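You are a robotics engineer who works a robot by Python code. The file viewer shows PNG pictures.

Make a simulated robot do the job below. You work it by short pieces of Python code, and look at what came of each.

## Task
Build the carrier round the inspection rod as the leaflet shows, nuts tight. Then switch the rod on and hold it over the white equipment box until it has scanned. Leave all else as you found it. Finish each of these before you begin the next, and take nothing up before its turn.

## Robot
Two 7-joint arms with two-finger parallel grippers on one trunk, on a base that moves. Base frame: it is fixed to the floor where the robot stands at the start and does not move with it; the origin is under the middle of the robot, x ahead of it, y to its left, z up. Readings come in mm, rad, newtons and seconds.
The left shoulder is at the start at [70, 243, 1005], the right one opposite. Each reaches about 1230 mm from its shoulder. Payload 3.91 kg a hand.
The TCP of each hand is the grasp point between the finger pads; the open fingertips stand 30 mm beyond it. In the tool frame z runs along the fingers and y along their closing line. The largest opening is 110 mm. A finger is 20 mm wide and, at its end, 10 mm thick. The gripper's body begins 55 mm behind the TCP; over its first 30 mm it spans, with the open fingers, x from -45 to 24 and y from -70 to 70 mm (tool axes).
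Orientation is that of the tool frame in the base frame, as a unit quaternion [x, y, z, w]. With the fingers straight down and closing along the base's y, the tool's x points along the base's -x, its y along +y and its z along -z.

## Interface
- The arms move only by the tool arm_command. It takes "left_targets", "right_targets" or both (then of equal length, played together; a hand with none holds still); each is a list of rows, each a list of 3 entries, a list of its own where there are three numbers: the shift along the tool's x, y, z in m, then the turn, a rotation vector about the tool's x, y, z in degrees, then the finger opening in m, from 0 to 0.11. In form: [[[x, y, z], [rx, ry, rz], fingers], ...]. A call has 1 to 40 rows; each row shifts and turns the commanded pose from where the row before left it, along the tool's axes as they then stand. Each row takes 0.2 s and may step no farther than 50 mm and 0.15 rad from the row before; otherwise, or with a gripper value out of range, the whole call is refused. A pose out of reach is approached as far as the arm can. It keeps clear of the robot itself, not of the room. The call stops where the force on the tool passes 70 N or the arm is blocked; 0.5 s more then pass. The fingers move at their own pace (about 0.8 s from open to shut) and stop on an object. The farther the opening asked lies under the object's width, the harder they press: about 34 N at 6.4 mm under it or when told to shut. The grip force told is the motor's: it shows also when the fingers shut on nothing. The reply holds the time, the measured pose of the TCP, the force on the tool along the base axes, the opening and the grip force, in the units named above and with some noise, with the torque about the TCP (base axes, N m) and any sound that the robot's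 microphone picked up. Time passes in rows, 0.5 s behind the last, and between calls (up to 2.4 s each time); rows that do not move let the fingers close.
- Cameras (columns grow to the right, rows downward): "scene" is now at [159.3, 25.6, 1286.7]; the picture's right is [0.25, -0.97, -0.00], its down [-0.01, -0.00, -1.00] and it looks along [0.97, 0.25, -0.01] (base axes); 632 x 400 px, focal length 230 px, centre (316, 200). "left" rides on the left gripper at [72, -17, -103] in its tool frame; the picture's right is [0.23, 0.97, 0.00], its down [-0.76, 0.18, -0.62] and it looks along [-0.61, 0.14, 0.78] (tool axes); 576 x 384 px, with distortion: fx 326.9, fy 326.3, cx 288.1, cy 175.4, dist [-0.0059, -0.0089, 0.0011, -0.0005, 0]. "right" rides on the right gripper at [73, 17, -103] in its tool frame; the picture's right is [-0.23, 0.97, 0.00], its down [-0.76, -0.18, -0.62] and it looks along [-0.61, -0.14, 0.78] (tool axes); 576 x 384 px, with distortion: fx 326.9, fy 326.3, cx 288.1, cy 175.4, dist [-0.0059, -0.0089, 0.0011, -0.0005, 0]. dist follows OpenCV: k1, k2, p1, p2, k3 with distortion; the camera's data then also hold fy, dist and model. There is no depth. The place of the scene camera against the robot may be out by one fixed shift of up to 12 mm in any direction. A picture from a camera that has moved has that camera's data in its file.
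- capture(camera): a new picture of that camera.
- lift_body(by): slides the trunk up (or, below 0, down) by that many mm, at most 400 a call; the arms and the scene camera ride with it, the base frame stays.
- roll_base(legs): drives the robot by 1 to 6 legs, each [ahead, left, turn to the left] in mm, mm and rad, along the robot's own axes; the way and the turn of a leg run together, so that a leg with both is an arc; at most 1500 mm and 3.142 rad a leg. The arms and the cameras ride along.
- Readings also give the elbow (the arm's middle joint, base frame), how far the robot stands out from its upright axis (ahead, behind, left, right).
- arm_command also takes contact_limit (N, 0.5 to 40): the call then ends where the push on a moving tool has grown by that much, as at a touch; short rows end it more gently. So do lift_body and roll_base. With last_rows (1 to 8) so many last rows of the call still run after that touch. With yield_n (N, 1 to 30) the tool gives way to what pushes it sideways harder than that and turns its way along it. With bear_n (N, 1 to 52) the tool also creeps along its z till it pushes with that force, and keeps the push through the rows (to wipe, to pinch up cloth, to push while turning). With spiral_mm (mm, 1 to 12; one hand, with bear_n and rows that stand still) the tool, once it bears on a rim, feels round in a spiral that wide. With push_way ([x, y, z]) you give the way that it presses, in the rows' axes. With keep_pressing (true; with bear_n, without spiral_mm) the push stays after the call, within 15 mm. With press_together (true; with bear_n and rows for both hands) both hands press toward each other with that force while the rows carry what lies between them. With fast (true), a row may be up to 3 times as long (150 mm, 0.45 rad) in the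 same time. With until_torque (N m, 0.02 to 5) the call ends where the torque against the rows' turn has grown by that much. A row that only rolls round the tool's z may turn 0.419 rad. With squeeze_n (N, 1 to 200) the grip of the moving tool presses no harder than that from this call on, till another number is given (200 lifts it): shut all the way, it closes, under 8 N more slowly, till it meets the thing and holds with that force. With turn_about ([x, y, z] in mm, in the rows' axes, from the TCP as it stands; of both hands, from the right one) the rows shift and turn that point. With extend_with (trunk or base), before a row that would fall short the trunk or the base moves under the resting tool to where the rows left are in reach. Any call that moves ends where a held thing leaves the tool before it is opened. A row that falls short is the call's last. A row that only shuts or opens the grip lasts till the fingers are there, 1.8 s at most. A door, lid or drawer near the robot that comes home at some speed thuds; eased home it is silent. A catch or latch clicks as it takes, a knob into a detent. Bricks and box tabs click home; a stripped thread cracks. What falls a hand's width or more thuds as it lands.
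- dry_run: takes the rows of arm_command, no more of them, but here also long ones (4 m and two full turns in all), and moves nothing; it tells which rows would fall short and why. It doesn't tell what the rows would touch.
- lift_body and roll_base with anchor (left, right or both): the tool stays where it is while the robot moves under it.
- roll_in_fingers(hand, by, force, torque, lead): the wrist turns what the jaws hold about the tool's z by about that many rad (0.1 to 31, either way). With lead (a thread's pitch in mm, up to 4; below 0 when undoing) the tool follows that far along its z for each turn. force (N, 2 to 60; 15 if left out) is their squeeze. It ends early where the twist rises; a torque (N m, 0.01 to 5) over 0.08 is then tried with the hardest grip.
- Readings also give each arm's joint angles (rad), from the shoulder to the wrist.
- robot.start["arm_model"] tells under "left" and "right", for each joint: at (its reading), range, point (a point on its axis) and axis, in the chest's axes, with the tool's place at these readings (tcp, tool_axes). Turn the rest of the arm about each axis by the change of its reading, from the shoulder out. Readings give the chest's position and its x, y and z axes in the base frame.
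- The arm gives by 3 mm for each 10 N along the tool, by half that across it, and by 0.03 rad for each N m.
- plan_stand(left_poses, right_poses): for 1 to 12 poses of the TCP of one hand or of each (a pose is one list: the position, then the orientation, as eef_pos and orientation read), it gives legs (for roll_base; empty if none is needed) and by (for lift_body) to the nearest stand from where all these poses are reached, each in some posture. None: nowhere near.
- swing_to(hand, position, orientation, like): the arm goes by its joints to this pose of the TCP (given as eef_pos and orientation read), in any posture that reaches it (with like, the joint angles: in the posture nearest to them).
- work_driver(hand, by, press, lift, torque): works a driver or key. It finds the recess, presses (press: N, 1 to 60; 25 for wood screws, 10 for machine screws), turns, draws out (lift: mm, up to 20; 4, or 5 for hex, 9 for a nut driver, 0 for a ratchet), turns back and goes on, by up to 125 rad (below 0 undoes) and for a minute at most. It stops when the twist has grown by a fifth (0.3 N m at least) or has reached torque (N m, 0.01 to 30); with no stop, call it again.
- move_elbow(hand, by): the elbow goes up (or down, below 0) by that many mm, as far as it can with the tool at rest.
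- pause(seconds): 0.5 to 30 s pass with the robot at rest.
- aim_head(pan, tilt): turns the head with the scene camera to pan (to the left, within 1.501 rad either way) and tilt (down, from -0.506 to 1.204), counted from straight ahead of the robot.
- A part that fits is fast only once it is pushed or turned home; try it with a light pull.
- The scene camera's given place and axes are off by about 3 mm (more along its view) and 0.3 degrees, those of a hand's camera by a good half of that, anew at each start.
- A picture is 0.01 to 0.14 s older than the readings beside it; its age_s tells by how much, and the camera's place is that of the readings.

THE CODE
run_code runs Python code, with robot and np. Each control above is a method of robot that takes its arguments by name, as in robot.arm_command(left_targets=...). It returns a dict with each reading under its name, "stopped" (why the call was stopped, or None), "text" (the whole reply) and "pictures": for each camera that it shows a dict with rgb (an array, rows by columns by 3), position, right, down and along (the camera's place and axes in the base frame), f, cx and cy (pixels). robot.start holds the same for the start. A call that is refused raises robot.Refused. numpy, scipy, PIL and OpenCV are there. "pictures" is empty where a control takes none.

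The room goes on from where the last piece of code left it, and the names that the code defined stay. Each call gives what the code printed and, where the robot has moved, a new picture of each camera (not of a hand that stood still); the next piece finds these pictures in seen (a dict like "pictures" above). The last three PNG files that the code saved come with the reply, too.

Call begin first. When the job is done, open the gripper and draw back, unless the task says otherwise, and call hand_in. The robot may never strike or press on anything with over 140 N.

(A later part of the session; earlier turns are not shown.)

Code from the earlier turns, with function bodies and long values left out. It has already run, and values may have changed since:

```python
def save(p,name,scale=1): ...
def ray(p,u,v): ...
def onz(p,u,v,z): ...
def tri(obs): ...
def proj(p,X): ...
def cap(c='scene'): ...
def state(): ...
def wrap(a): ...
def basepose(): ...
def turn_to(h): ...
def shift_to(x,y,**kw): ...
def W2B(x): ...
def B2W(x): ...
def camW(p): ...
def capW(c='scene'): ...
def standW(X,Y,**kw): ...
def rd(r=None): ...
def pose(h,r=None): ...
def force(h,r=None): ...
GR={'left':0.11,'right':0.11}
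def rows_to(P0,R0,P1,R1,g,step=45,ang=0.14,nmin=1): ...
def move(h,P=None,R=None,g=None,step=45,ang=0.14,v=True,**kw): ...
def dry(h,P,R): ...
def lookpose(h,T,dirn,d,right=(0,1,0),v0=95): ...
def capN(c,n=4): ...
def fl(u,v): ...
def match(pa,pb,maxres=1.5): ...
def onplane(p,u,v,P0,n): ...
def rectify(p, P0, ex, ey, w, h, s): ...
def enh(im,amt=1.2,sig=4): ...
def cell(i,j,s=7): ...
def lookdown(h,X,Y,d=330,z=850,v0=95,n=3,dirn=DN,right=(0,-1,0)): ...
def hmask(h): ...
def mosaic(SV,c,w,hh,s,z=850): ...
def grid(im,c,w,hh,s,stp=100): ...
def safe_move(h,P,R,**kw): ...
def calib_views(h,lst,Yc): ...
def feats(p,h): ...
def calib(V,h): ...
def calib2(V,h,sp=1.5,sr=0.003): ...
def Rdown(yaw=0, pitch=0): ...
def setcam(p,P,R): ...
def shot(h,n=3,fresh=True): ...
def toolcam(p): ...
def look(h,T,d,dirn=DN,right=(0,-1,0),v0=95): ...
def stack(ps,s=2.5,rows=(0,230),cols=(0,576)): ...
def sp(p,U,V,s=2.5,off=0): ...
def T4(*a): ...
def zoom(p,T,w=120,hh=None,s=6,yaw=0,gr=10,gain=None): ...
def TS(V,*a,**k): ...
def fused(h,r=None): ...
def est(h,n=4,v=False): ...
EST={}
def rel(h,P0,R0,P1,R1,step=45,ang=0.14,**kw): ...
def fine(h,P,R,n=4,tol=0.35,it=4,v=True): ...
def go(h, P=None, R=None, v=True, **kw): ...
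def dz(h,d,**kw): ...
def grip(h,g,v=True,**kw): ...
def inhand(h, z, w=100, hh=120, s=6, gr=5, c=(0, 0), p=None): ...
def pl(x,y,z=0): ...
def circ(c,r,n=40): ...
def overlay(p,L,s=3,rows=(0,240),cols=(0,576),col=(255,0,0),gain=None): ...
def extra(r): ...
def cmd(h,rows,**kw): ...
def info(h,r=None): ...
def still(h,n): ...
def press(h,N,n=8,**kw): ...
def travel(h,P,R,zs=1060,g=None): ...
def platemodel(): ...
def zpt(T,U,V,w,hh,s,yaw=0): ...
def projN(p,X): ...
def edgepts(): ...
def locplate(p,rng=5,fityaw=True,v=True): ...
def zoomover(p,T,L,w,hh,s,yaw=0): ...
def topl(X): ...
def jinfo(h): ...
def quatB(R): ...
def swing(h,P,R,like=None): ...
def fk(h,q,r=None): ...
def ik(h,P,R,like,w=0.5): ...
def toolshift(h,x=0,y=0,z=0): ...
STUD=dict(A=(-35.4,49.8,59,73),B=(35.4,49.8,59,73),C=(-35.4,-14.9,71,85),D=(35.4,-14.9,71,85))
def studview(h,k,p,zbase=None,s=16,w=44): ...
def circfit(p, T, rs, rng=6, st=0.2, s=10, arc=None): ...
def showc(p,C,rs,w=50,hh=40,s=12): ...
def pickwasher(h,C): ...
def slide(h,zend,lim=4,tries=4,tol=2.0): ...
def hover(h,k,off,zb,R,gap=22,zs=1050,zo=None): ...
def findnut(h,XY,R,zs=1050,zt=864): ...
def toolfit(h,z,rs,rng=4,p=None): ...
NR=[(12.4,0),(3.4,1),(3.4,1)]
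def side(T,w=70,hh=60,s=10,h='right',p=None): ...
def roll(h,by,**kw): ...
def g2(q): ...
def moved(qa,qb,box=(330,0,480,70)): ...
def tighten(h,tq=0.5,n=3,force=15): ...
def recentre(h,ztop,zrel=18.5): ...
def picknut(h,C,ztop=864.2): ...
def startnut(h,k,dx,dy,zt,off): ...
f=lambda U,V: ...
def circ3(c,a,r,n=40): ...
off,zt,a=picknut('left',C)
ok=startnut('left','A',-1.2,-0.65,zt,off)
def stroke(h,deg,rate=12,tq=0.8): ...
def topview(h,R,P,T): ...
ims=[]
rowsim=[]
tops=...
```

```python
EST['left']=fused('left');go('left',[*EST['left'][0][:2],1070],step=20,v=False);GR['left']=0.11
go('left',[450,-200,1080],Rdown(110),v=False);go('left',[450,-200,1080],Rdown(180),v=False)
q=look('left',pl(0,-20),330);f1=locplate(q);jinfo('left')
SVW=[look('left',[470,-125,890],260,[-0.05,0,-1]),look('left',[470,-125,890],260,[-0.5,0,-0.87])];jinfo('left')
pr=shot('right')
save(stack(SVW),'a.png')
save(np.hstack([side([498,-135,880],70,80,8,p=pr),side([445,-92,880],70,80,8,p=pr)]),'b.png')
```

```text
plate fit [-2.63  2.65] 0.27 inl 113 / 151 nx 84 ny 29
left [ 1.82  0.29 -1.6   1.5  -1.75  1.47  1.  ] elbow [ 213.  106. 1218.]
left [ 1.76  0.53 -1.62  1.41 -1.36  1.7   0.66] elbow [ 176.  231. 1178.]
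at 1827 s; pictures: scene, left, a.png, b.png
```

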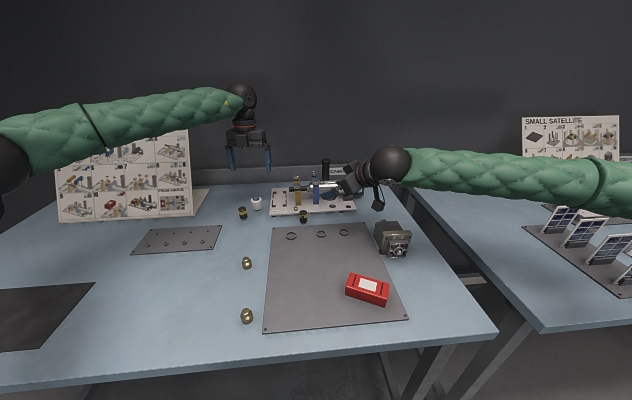

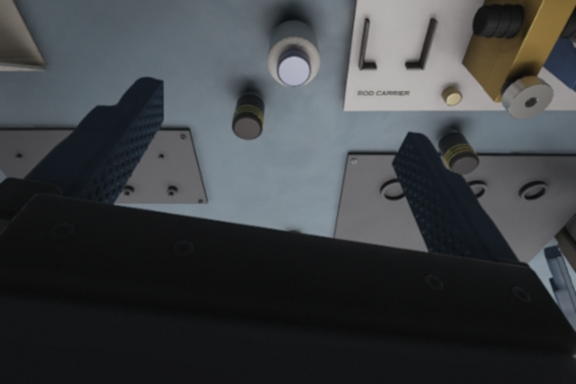

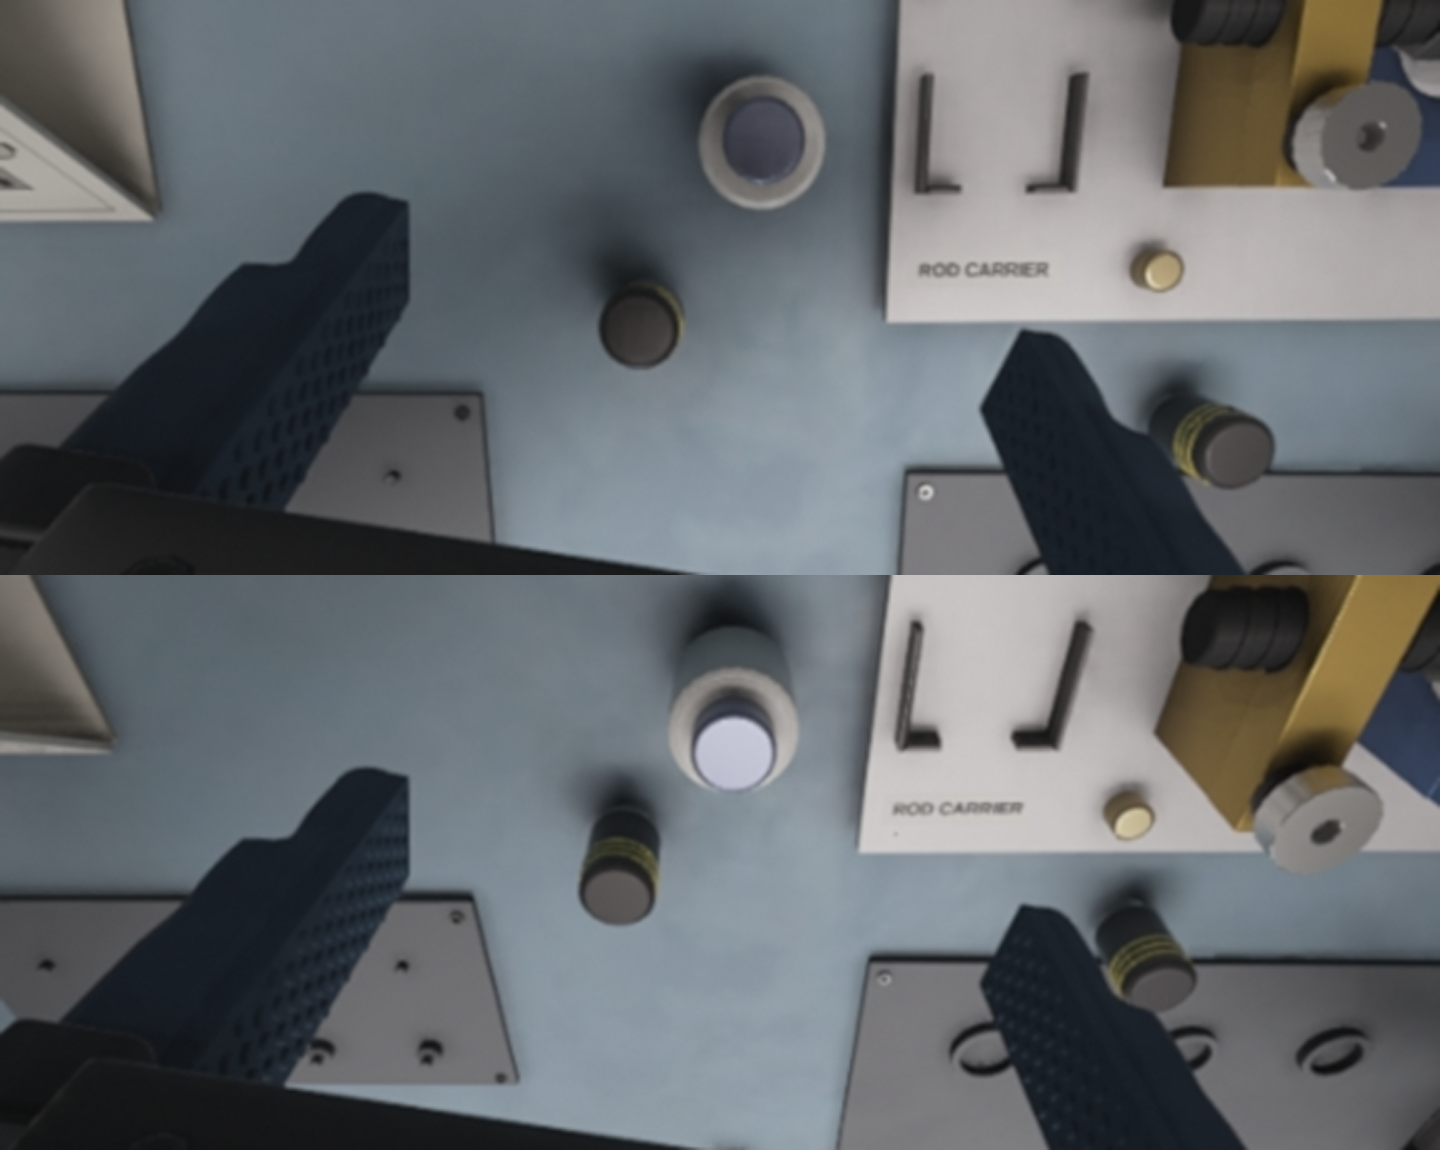

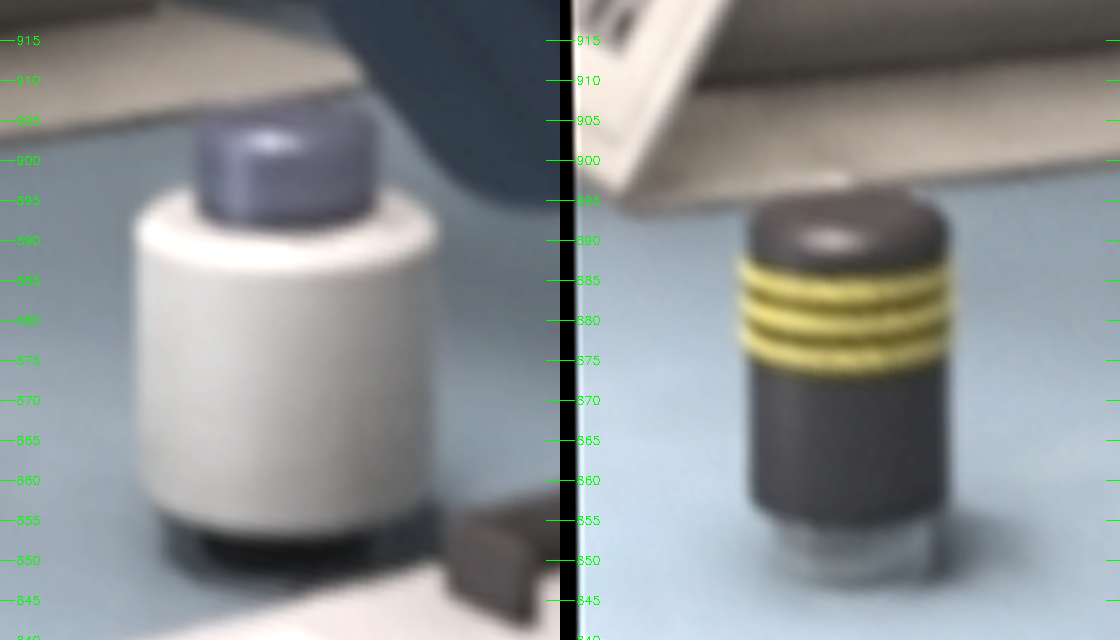

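```python
PL=f1;print(PL)
SEN=TS(SVW,(765,138),(734,753));LP1=TS(SVW,(639,330),(617,896));LP2=TS(SVW,(1237,453),(1161,984))
EST['left']=fused('left');go('left',[380,0,1100],Rdown(180),v=False);go('left',[300,330,1120],v=False);jinfo('left')
EST['right']=fused('right');go('right',EST['right'][0]+[-20,-10,90],v=False);go('right',[380,-400,1090],Rdown(300),v=False);go('right',None,Rdown(245),v=False);jinfo('right')
def findcyl(h,X,R,rs,zs=1050,g=0.045,up=45):
    Pg=np.array([X[0],X[1],X[2]+up]);travel(h,Pg,R,zs=zs,g=g);fine(h,Pg,R,it=2);jinfo(h)
    p=setcam(shot(h),Pg,R);return p
R8=Rdown(245)
p=findcyl('right',LP2,R8,None)
save(zoomover(p,LP2,[circ(LP2,10.5),circ(LP2-[0,0,2],12.5),circ(LP2-[0,0,35],12.5)],70,70,12,65),'a.png')
```

```text
{'c': array([ 531.157, -327.569,  864.   ]), 'yaw': np.float64(0.5968952133171025)}
[ 497.4 -132.3  904.7] [0.2, 0.2]
[441.7 -94.4 893.6] [0.1, 0.1]
[ 400.4 -291.1  889.5] [0.0, 0.0]
left [ 1.89  1.33 -1.52  1.78 -1.42  1.89  0.47] elbow [-148.  507. 1146.]
right [ 1.86  0.73 -1.58  1.8  -1.32  1.69 -0.05] elbow [ 105. -827. 1214.]
fine 1 [-0.58 -0.8   0.27] 0.47
right [ 1.71  0.55 -1.68  1.76 -1.47  1.51  0.06] elbow [ 171. -746. 1155.]
at 1849 s; pictures: scene, right, left, a.png
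```

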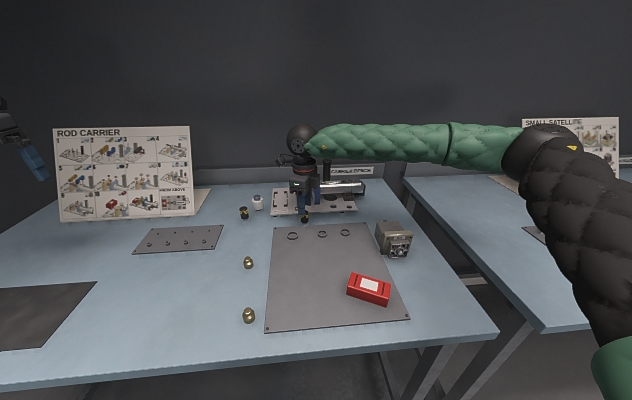

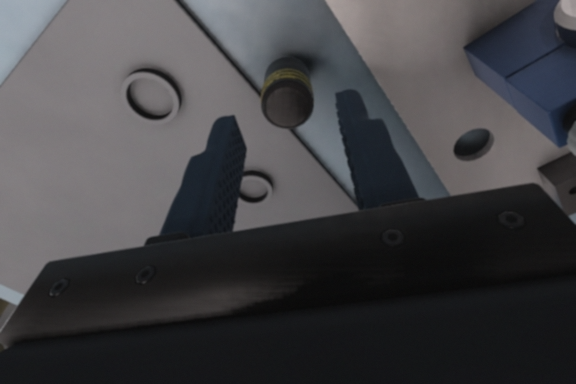

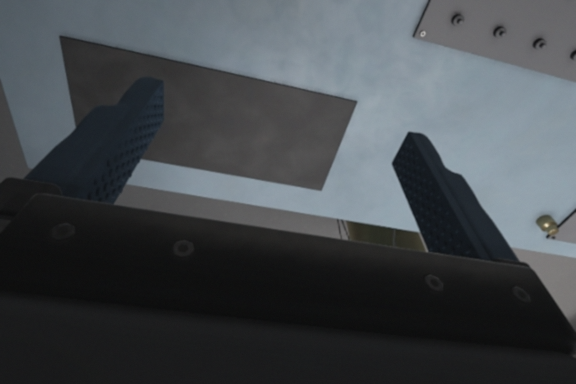

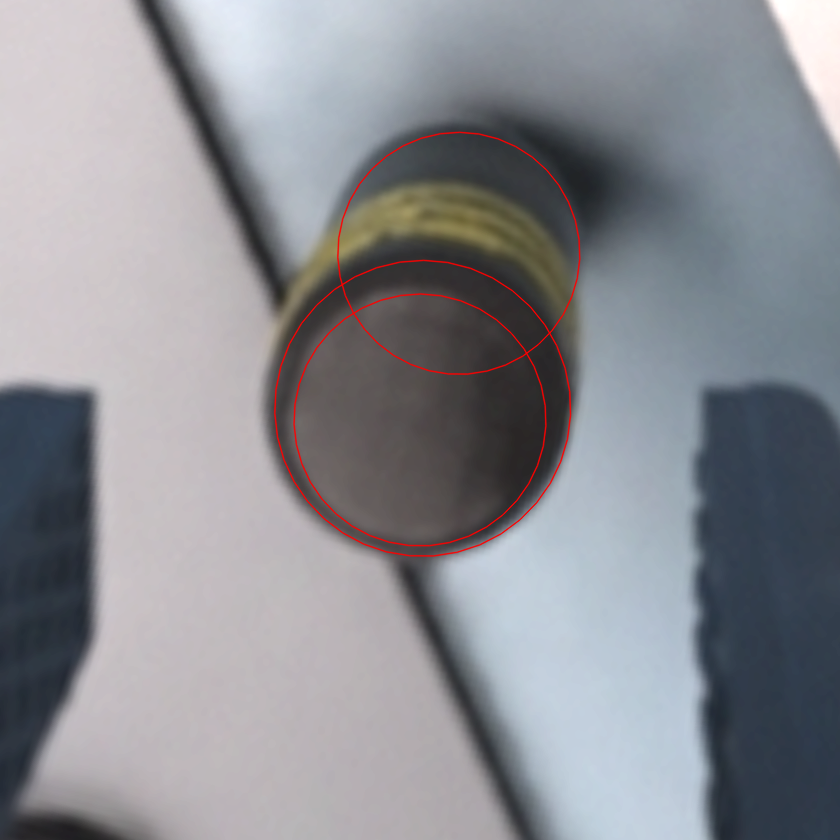

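```python
def toolover(p,L,z,w=60,hh=60,s=12):
    q=toolcam(p);F=np.diag([1.,-1,-1]);w_=dict(q)
    for k in('position','right','down','along'): w_[k]=F@q[k]
    return zoomover(w_,np.array([0,0,-z]),[[F@x for x in l] for l in L],w,hh,s)
def lampmodel(o,zt): return [circ([o[0],o[1],zt],10.5),circ([o[0],o[1],zt+2],12.6),circ([o[0],o[1],zt+35],12.6),circ([o[0],o[1],zt+43],9.5)]
t=toolshift('right',2,0,0);t[2]=911;go('right',t,step=6,contact_limit=3)
grip('right',0.0,squeeze_n=200);zg=est('right',3)[0][2] if False else fused('right')[0][2];print(zg)
dz('right',50,step=10)
p=shot('right');zt=zg-893;save(toolover(p,lampmodel((0,0),zt),zt,s=14),'a.png')
```

```text
right P [ 400.1 -291.   911.4] z [ 0.006 -0.002 -1.   ] yaw -114.8 F [ 0.6 -0.1  0. ] T [-0.02  0.01 -0.02] gap 44.6 gf 0.1 
right P [ 400. -291.  911.] z [ 0.003 -0.005 -1.   ] yaw -114.8 F [ 0.6 -0.1 -0.2] T [-0.01  0.   -0.01] gap 24.5 gf 34.1 
912.0566816896703
right P [ 400.8 -293.1  958.8] z [ 0.003 -0.003 -1.   ] yaw -114.8 F [ 0.6 -0.6 -0.7] T [0.03 0.01 0.  ] gap 24.5 gf 34.2
at 1853 s; pictures: scene, right, a.png
```

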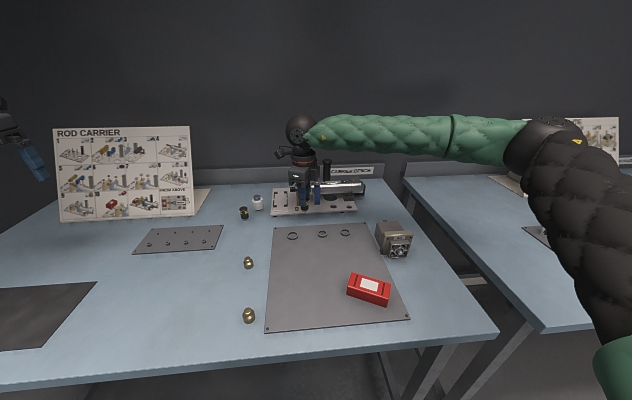

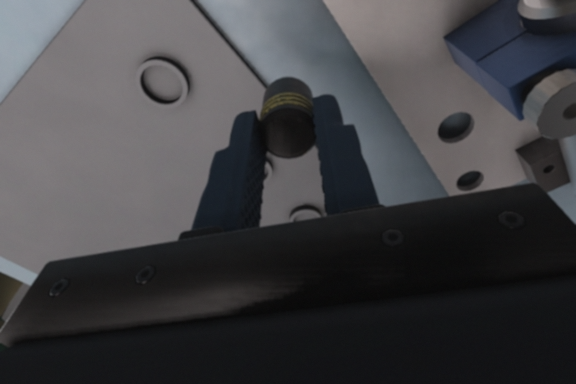

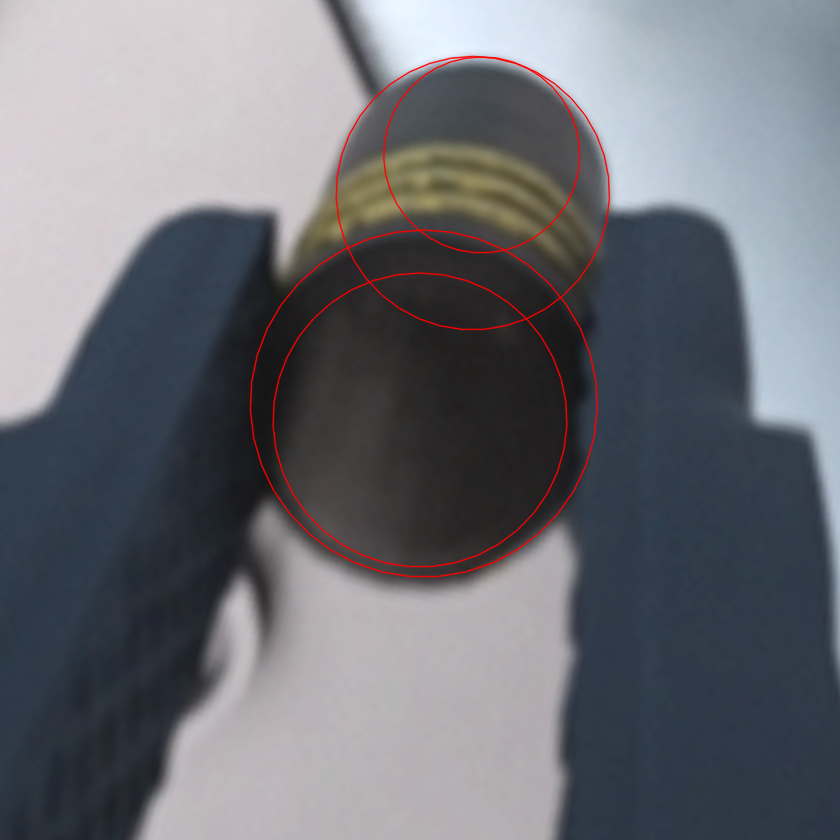

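```python
def hoverhole(h,xy,off,zb,R,gap,r,zs=1070,ztop=0):
    T=pl(*xy,ztop);P=T+[0,0,gap+zb]-R@np.array([off[0],off[1],0])
    travel(h,P,R,zs=zs);fine(h,P,R);jinfo(h)
    p=setcam(shot(h),P,R);C,sc=circfit(p,T,[(r,1)],rng=5,st=0.1);print('hole',(C-T).round(2),sc)
    yaw=np.degrees(np.arctan2(R[1,0],R[0,0]))
    return C-T,zoomover(p,T,[circ(C,r)],70,70,11,yaw),p
d,im,p=hoverhole('right',(72.5,-123.8),(-0.6,0),62,R8,54,10);save(im,'a.png')
```

```text
fine 0 [-0.32 -0.37  0.23] 0.24
right [ 1.72  0.52 -1.66  1.2  -1.45  1.59 -0.46] elbow [ 177. -735. 1158.]
hole [ 0.9 -1.1  0. ] 0.9364944792831377
at 1862 s; pictures: scene, right, a.png
```

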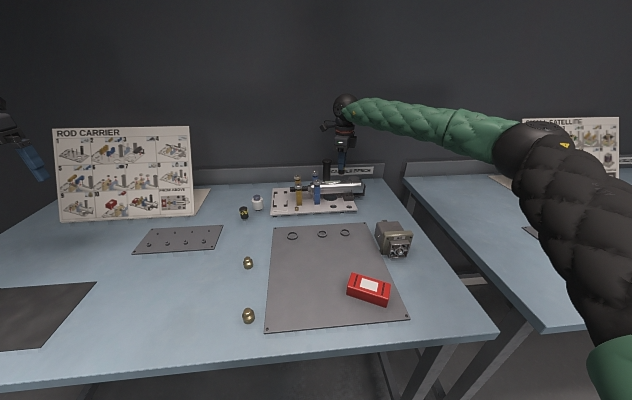

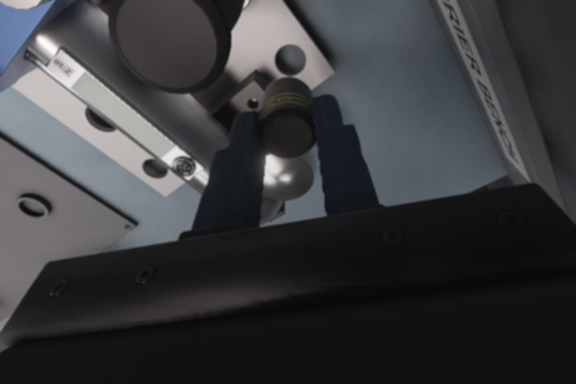

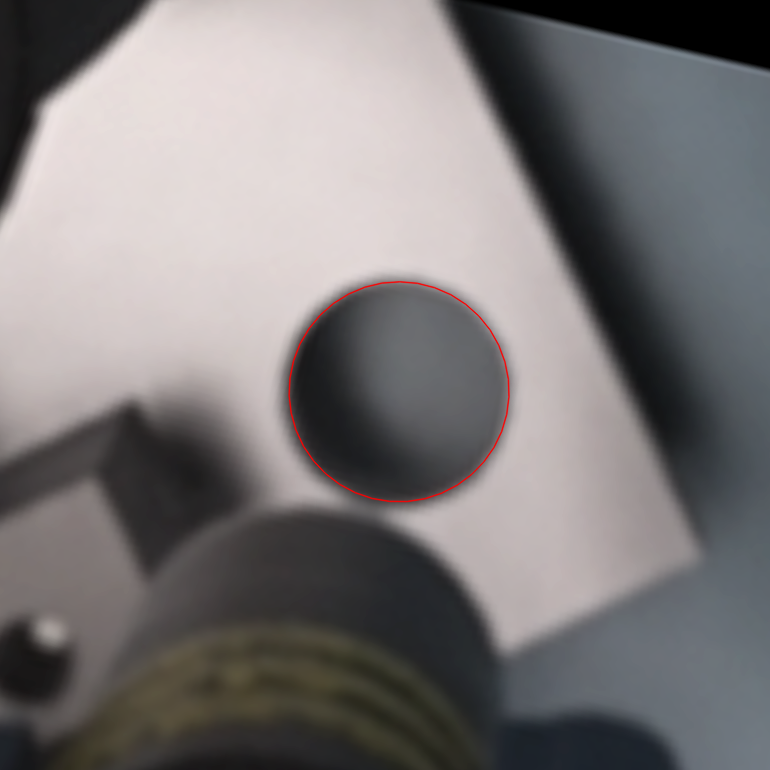

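```python
def insert(h,d,ztouch,depth,lim=5):
    P,R=EST[h];P=P+d;P[2]=ztouch+5
    r=go(h,P,R,step=6,contact_limit=4)
    if r['stopped']: return False
    fine(h,P,R,it=2,n=5)
    r=dz(h,-5-depth-2,step=1.5,contact_limit=lim)
    print('depth',ztouch-EST[h][0][2]);return True
insert('right',d,926,8)
```

```text
right P [ 605.4 -452.7  931.5] z [ 0.004  0.001 -1.   ] yaw -115.1 F [-0.7  0.1 -0.8] T [-0.03 -0.05  0.03] gap 24.5 gf 34.1 
fine 0 [ 0.71  0.62 -0.59] 0.27
   >> heard: snap | stopped in row 10 (right hand): the force on the tool changed by as much as was asked; the commanded pose now lies on the row's line, as far along as the tool got
right P [ 606.1 -451.4  916.2] z [-0.004 -0.001 -1.   ] yaw -114.7 F [-0.4 -1.4 -0.7] T [-0.03 -0.02 -0.01] gap 24.5 gf 33.5 STOP
depth 9.03678895036046
at 1871 s; pictures: scene, right
```

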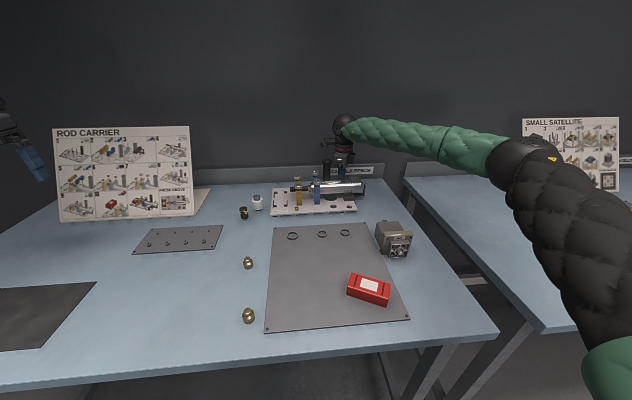

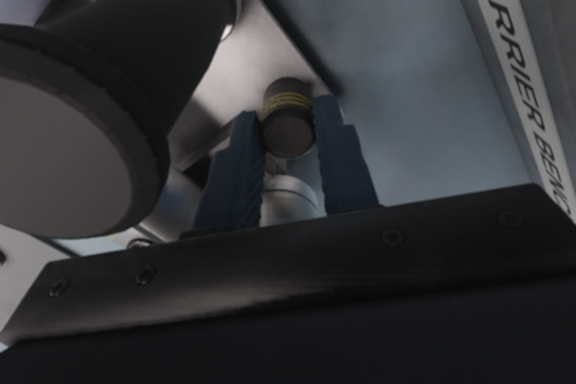

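```python
def home_and_test(h,N=10,g=None):
    press(h,N);z0=EST[h][0][2]
    r=cmd(h,[[[0,0,-0.001],[0,0,0],GR[h]]]*7,contact_limit=min(N*0.0+3+max(0,force(h)[2]),16));info(h)
    P=fused(h)[0];print('pull: rose',round(P[2]-z0,1),'stopped',bool(r['stopped']))
    press(h,5,n=5)
press('right',10);z0=EST['right'][0][2]
for i in range(8):
    cmd('right',[[[0,0,-0.0008],[0,0,0],0.0]]+still('right',2));F=force('right');print(round(fused('right')[0][2]-z0,1),F.round(1))
    if F[2]<-3.5: break
press('right',4,n=5)
grip('right',0.031);dz('right',100,step=12,contact_limit=5)
```

```text
right P [ 606.1 -451.2  916.2] z [-0.005 -0.003 -1.   ] yaw -114.8 F [ 2.8 -4.8 11.1] T [-0.09  0.06 -0.04] gap 24.5 gf 34.3 
0.0 [ 1.7 -4.2  8.9]
-0.0 [-1.9 -3.5  7.2]
0.1 [-3.2 -3.5  4.6]
0.0 [ 1.8 -3.5  2.1]
-0.0 [-1.5 -3.1  0.8]
-0.0 [-0.9 -2.8  1. ]
0.0 [ 2.7 -4.1 -1.1]
0.0 [ 3.6 -3.8 -2.4]
right P [ 606.1 -451.1  916.2] z [-0.004 -0.005 -1.   ] yaw -114.9 F [ 1.7 -3.7  4. ] T [-0.14 -0.01 -0.05] gap 24.5 gf 33.8 
right P [ 606.4 -451.2  915.7] z [-0.006 -0.006 -1.   ] yaw -114.8 F [-0.  -0.1  0.1] T [-0.02 -0.01  0.  ] gap 31.5 gf 0.0 
right P [ 604.7 -451.2 1014.9] z [-0.006 -0.006 -1.   ] yaw -114.8 F [-0.6 -0.  -0.4] T [-0.02 -0.01 -0.01] gap 31.5 gf 0.0
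at 1886 s; pictures: scene, right
```

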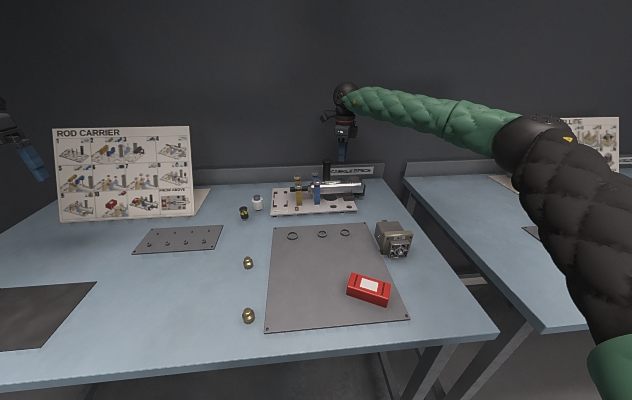

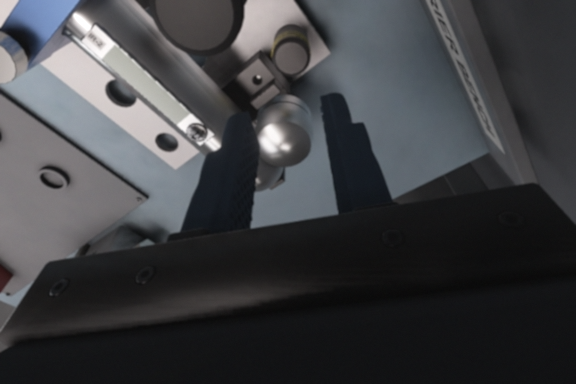

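```python
Rp=Rdown(180)
p=findcyl('right',SEN,Rp,None,zs=1070,g=0.056,up=45)
def senmodel(c,sg=-1): 
    c=np.array(c,float);return [circ(c,10),circ(c+[0,0,sg*12],17),circ(c+[0,0,sg*14],18.5),circ(c+[0,0,sg*46],18.5)]
save(zoomover(p,SEN,senmodel(SEN),80,80,10,0),'a.png')
```

```text
fine 1 [-1.64 -0.85 -0.02] 0.27
right [ 1.72  0.2  -1.7   1.32 -1.4   1.51  1.1 ] elbow [ 229. -566. 1172.]
at 1898 s; pictures: scene, right, a.png
```

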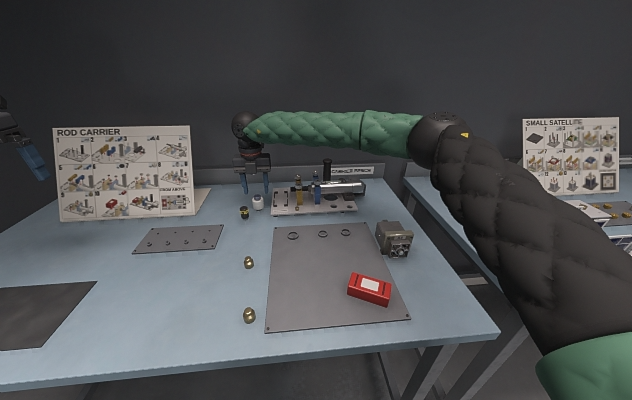

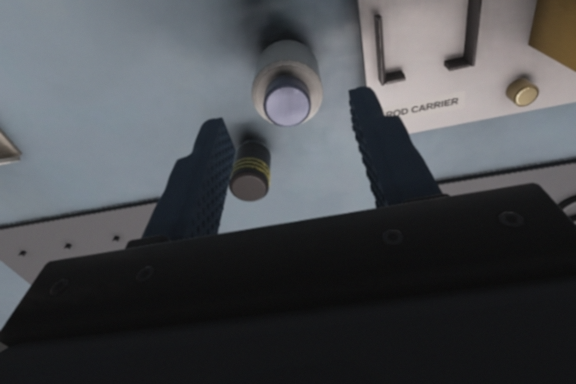

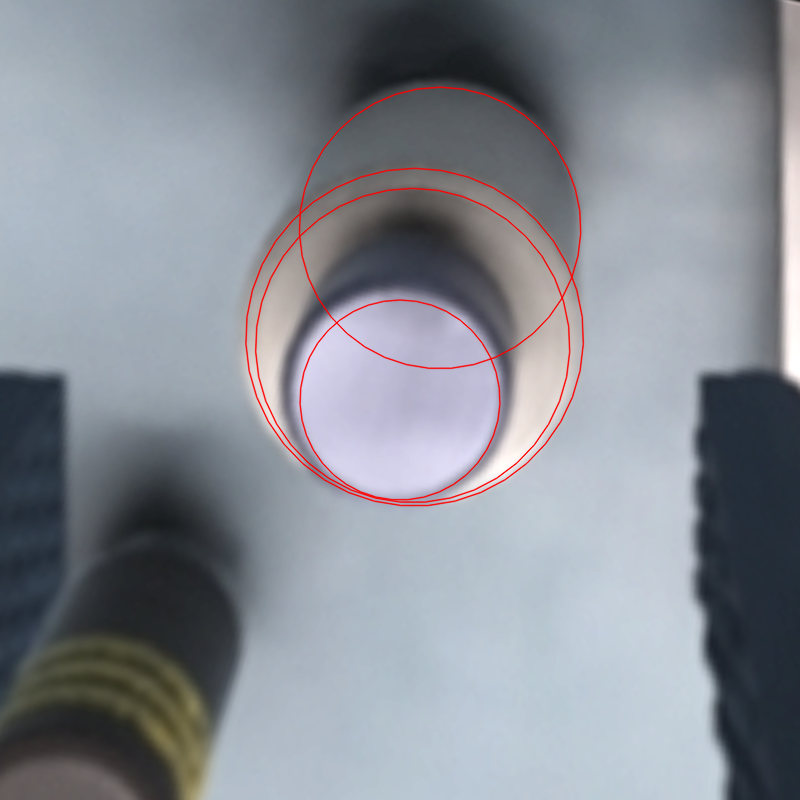

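```python
t=toolshift('right',0.5,-0.4,0);t[2]=906;go('right',t,step=6,contact_limit=3)
grip('right',0.0);zg=fused('right')[0][2];print(zg)
dz('right',60,step=10)
p=shot('right');zt=zg-904.9
o,sc,im=toolfit('right',zt,[(10.3,0)],p=p);print(o,sc)
save(toolover(p,senmodel([o[0],o[1],zt],1),zt,90,90,9),'a.png')
```

```text
right P [ 497.4 -132.   904.1] z [-0.005  0.003 -1.   ] yaw -179.9 F [0.4 0.6 0.2] T [ 0.03 -0.01 -0.02] gap 56.3 gf 0.0 
right P [ 495.8 -131.6  904.9] z [-0.002 -0.001 -1.   ] yaw 179.8 F [-0.4 -0.1  0. ] T [-0.01  0.03  0.02] gap 36.8 gf 34.0 
905.1557240999854
right P [ 497.7 -131.1  963.4] z [-0.002 -0.001 -1.   ] yaw 179.8 F [ 0.1 -0.7 -1.7] T [0.   0.01 0.03] gap 36.8 gf 34.4 
[1.9 0.5] 0.49840983390294596
at 1903 s; pictures: scene, right, a.png
```

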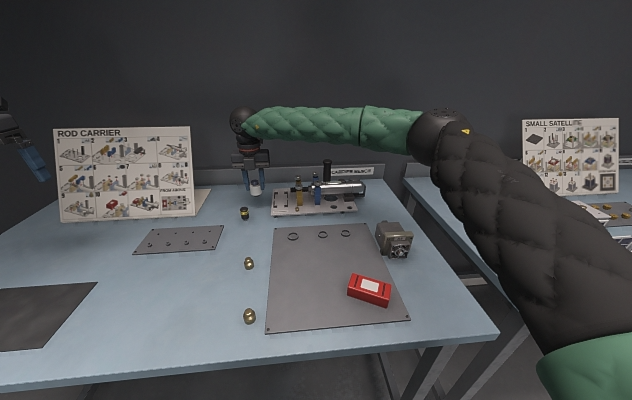

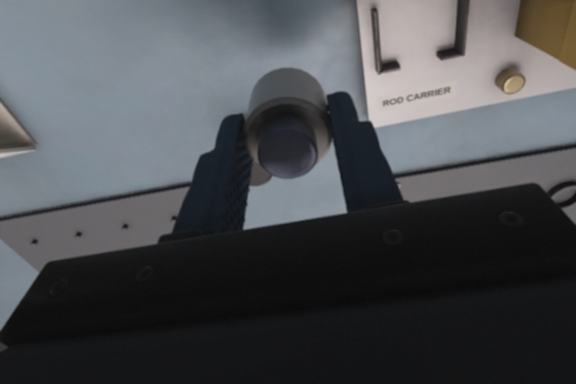

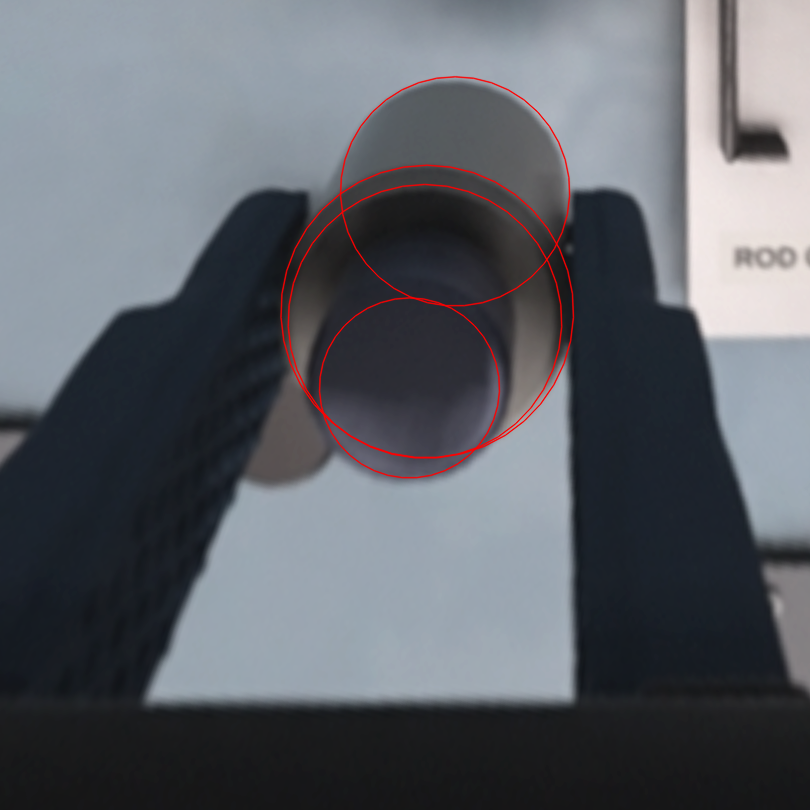

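```python
import inspect
print(PL)
print(pose('right'),pose('left'))
```

```text
{'c': array([ 531.157, -327.569,  864.   ]), 'yaw': np.float64(0.5968952133171025)}
(array([ 497.605, -130.9  ,  963.8  ]), array([[ 1.   , -0.003, -0.002],
       [-0.003, -1.   , -0.001],
       [-0.002,  0.001, -1.   ]])) (array([ 299.888,  329.206, 1116.2  ]), array([[ 1.   ,  0.003, -0.   ],
       [ 0.003, -1.   , -0.006],
       [-0.   ,  0.006, -1.   ]]))
at 1903 s; pictures: none, as the robot has not moved
```

```python
d,im,p=hoverhole('right',(-63,-69.2),(1.5,0.3),55,Rdown(180),65,12.5)
save(im,'a.png'); info('right')
```

```text
fine 1 [-0.6  -0.51  0.05] 0.17
right [ 1.77  0.65 -1.69  1.63 -1.42  1.55  0.96] elbow [ 140. -792. 1182.]
hole [-0.5  0.2  0. ] 0.6552483742406698
right P [ 465.9 -397.5  982.3] z [ 0.003  0.003 -1.   ] yaw -179.7 F [-0.3  0.1 -1.2] T [-0.   -0.01  0.02] gap 36.8 gf 33.8
at 1915 s; pictures: scene, right, a.png
```

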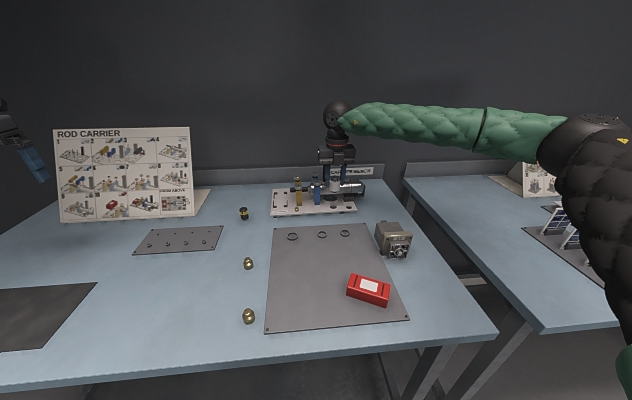

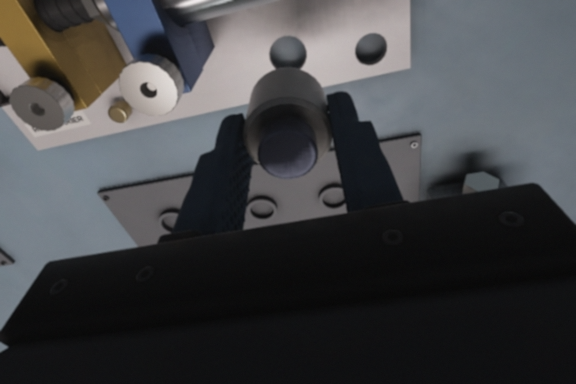

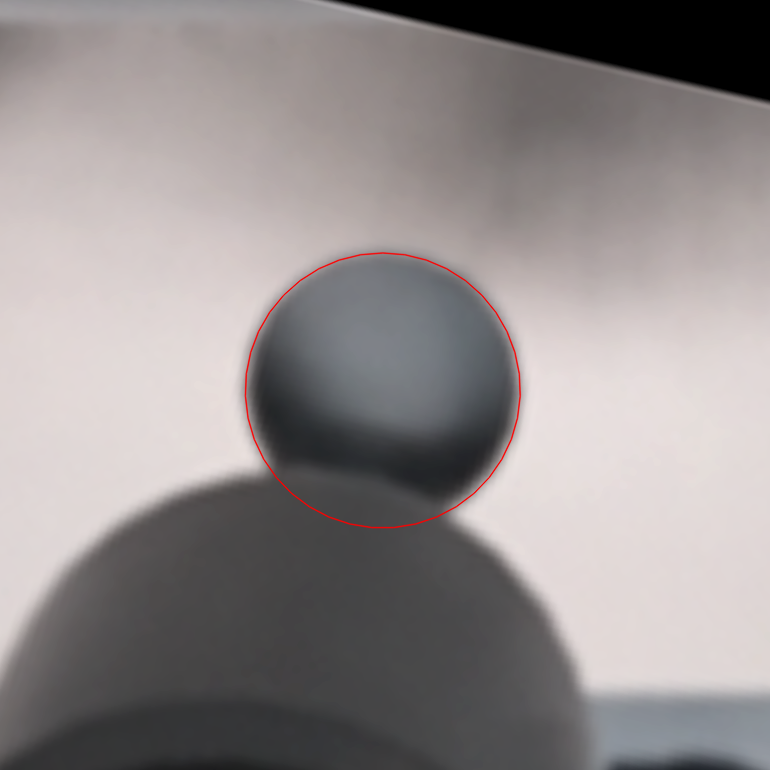

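```python
ok=insert('right',d,919,8); print(ok)
```

```text
right P [ 468.1 -398.1  922.7] z [ 0.003  0.003 -1.   ] yaw -179.7 F [ 0.1 -0.3 -0.7] T [ 0.01  0.04 -0.03] gap 36.8 gf 34.5 
fine 1 [ 1.    0.36 -0.37] 0.36
right P [ 467.3 -396.6  910.1] z [ 0.003 -0.003 -1.   ] yaw 179.7 F [-0.2 -1.1  1.5] T [-0.03  0.    0.02] gap 36.8 gf 34.1 
depth 10.0
True
at 1928 s; pictures: scene, right
```

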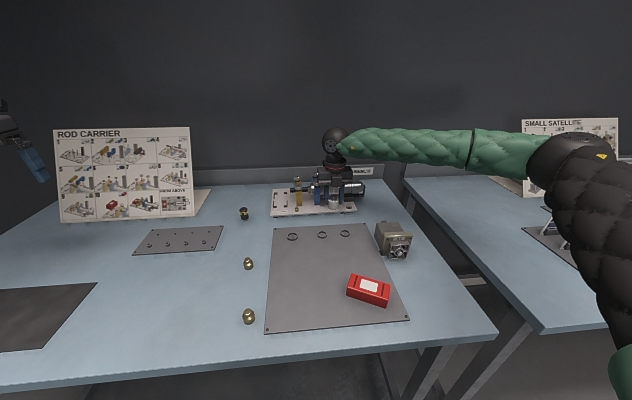

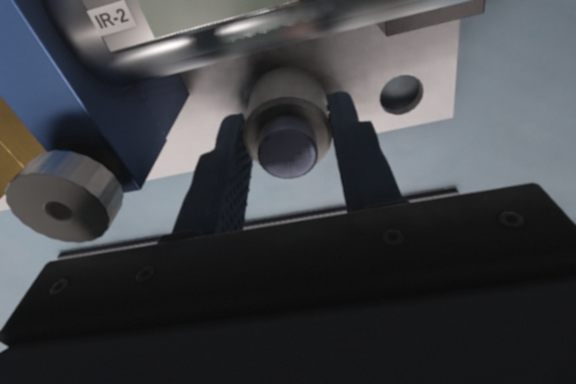

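```python
r=press('right',10,n=10); print(r['text'][:600])
```

```text
>> heard: snap
right P [ 468.2 -396.4  909. ] z [ 0.003 -0.    -1.   ] yaw 179.7 F [-1.  -5.4  9.5] T [0.03 0.04 0.01] gap 36.8 gf 34.5 
time: 1930.1
left_eef_pos: [1764.7, -2955.9, 1116.4]
left_orientation: [0.761, -0.649, -0.002, 0.002]
left_ft_force: [0.5, 0.3, 0.1]
left_mean force: [0.02, 0.05, 0.02]
left_wrist_torque: [0.01, 0.0, -0.02]
left_finger_gap: 110.0
left_grasp_force: 0.1
left_joint angles: [1.943, 1.335, -1.588, 1.777, -1.41, 1.88, 0.471]
left_elbow: [1870.3, -2486.1, 1154.0]
right_eef_pos: [1074.2, -3235.1, 909.0]
right_orientation: [0.758, -0.652, 0.001, 0.001]
right_ft_force: [-5.5, 0.1, 9.5]
right_mean force: [-4.92, 0.38, 8.73]
right_wrist_torque: [0.04, -0.02, 0.01]
right_finger_gap: 36.8
right_grasp_force:
at 1930 s; pictures: scene
```

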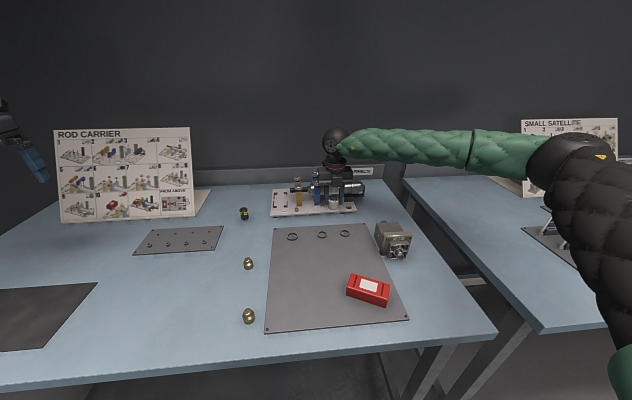

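```python
P,R=EST['right']
r=rel('right',P,R,P+[0,-0.6,2.5],R); info('right')
r=rel('right',P,R,P+[0,0,1.5],R); info('right')
r=rel('right',P,R,P+[0,0,-1.2],R); info('right')
```

```text
right P [ 468.2 -396.4  909. ] z [ 0.003 -0.    -1.   ] yaw 179.7 F [-2.4 -2.4  5.8] T [ 0.05 -0.01 -0.05] gap 36.8 gf 34.1 
right P [ 468.2 -396.4  909. ] z [ 0.003 -0.    -1.   ] yaw 179.7 F [-1.8 -3.2  0.6] T [0.06 0.02 0.01] gap 36.8 gf 33.8 
right P [ 468.2 -396.4  909. ] z [ 0.003 -0.    -1.   ] yaw 179.7 F [ 0.2 -0.2  3.8] T [ 0.06  0.04 -0.01] gap 36.8 gf 34.0
at 1931 s; pictures: scene
```

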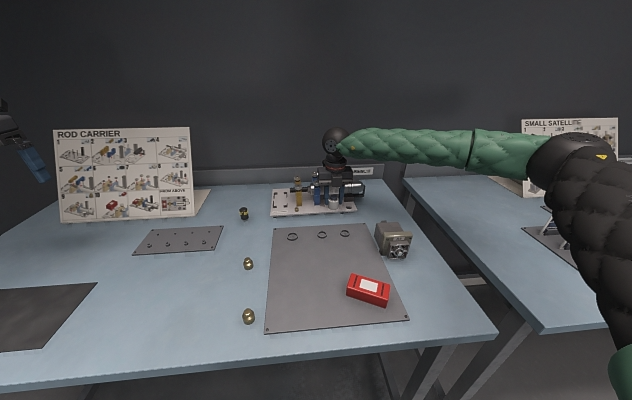

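```python
r=rel('right',P,R,P+[0,0,2.6],R); info('right')
r=rel('right',P,R,P+[0,0,-1.0],R); info('right')
grip('right',0.043)
EST['right']=fused('right')
r=dz('right',60,step=10,contact_limit=4)
```

```text
right P [ 468.2 -396.4  909. ] z [ 0.003 -0.    -1.   ] yaw 179.7 F [-1.3 -3.4  0.1] T [ 0.01 -0.01  0.03] gap 36.8 gf 33.7 
right P [ 468.2 -396.4  909. ] z [ 0.003 -0.    -1.   ] yaw 179.7 F [ 0.1 -3.4  0.1] T [ 0.07 -0.04 -0.06] gap 36.8 gf 34.0 
right P [ 468.  -395.9  909.9] z [ 0.001 -0.002 -1.   ] yaw 179.8 F [ 0.7  0.2 -0.6] T [ 0.03 -0.01 -0.03] gap 42.7 gf 0.0 
right P [ 466.8 -395.6  968.5] z [-0.002 -0.001 -1.   ] yaw 179.7 F [-0.4 -0.3  0.4] T [ 0.01  0.01 -0.01] gap 42.7 gf 0.1
at 1935 s; pictures: scene, right
```

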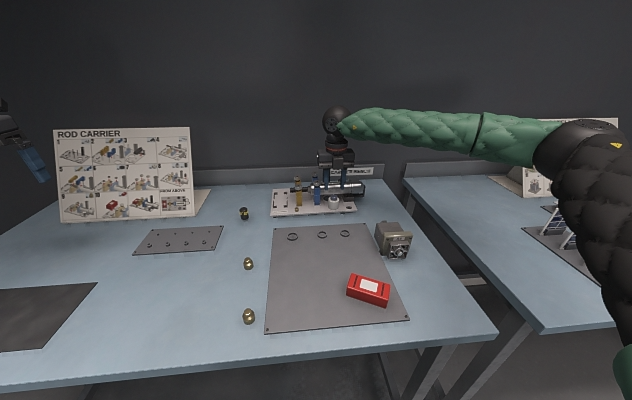

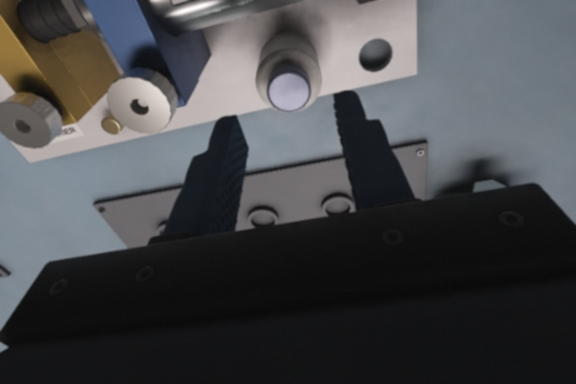

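```python
r=dz('right',-58,step=10,contact_limit=4)
grip('right',0.0)
rd(); info('right')
for i in range(5):
    r=cmd('right',[[[0,0,-0.001],[0,0,0],0.0]]+still('right',2)); info('right')
    if force('right')[2]<-3.5: break
```

```text
right P [ 466.6 -398.   911.1] z [-0.002 -0.001 -1.   ] yaw 179.7 F [ 0.3 -0.7  0.4] T [ 0.06 -0.02 -0.01] gap 42.7 gf 0.1 
right P [ 466.5 -397.8  911.4] z [-0.    -0.003 -1.   ] yaw 179.7 F [-0.4  0.3  1.3] T [ 0.04 -0.04 -0.01] gap 37.2 gf 33.3 
right P [ 466.5 -397.8  911.4] z [-0.    -0.003 -1.   ] yaw 179.7 F [0.4 0.7 1.8] T [ 0.02  0.01 -0.02] gap 37.2 gf 34.2 
right P [ 466.6 -397.8  911.4] z [-0.003 -0.003 -1.   ] yaw 179.7 F [ 0.4  0.  -1. ] T [ 0.04 -0.03  0.02] gap 37.2 gf 34.0 
right P [ 466.6 -397.8  911.4] z [-0.003 -0.003 -1.   ] yaw 179.7 F [ 0.6 -0.8 -4.1] T [ 0.05 -0.03  0.  ] gap 37.2 gf 34.2
at 1941 s; pictures: scene, right
```

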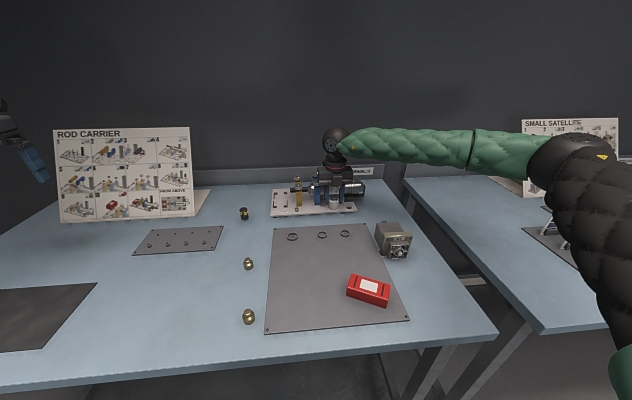

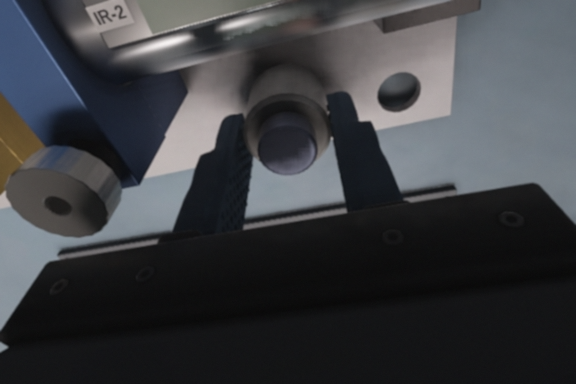

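```python
r=cmd('right',[[[0,0,0.002],[0,0,0],0.0]]); info('right')
grip('right',0.043)
EST['right']=fused('right')
r=dz('right',60,step=10,contact_limit=4)
print(LP1)
R=Rdown(180)
p=findcyl('right',np.array([441.7,-94.4,911.0]),R,None,zs=1050,g=0.045,up=45)
C,sc=circfit(p,np.array([441.7,-94.4,893.6]),[(9.5,1)],rng=5,st=0.1);print(C,sc)
save(zoomover(p,np.array([441.7,-94.4,893.6]),[circ(C,9.5),circ(C-[0,0,8],12.6),circ(C-[0,0,41],12.6)],70,70,11,0),'a.png')
```

```text
>> heard: pop
right P [ 466.7 -396.1  911.4] z [-0.    -0.006 -1.   ] yaw 179.7 F [ 1.2 -1.6  0. ] T [-0.04 -0.01  0.02] gap 37.2 gf 34.0 
right P [ 467.1 -396.   912.4] z [-0.002 -0.007 -1.   ] yaw 179.7 F [ 0.2 -0.   0.5] T [0.03 0.02 0.01] gap 42.7 gf 0.0 
right P [ 465.7 -396.6  971.1] z [-0.002 -0.007 -1.   ] yaw 179.7 F [ 0.5 -0.4 -0.3] T [-0.02  0.02 -0.01] gap 42.7 gf 0.0 
[441.657 -94.429 893.62 ]
fine 1 [0.59 0.13 0.68] 0.38
right [ 1.73  0.18 -1.68  1.43 -1.41  1.51  1.23] elbow [ 227. -557. 1177.]
[441.4 -89.8 893.6] 0.2162664859570045
at 1957 s; pictures: scene, right, a.png
```

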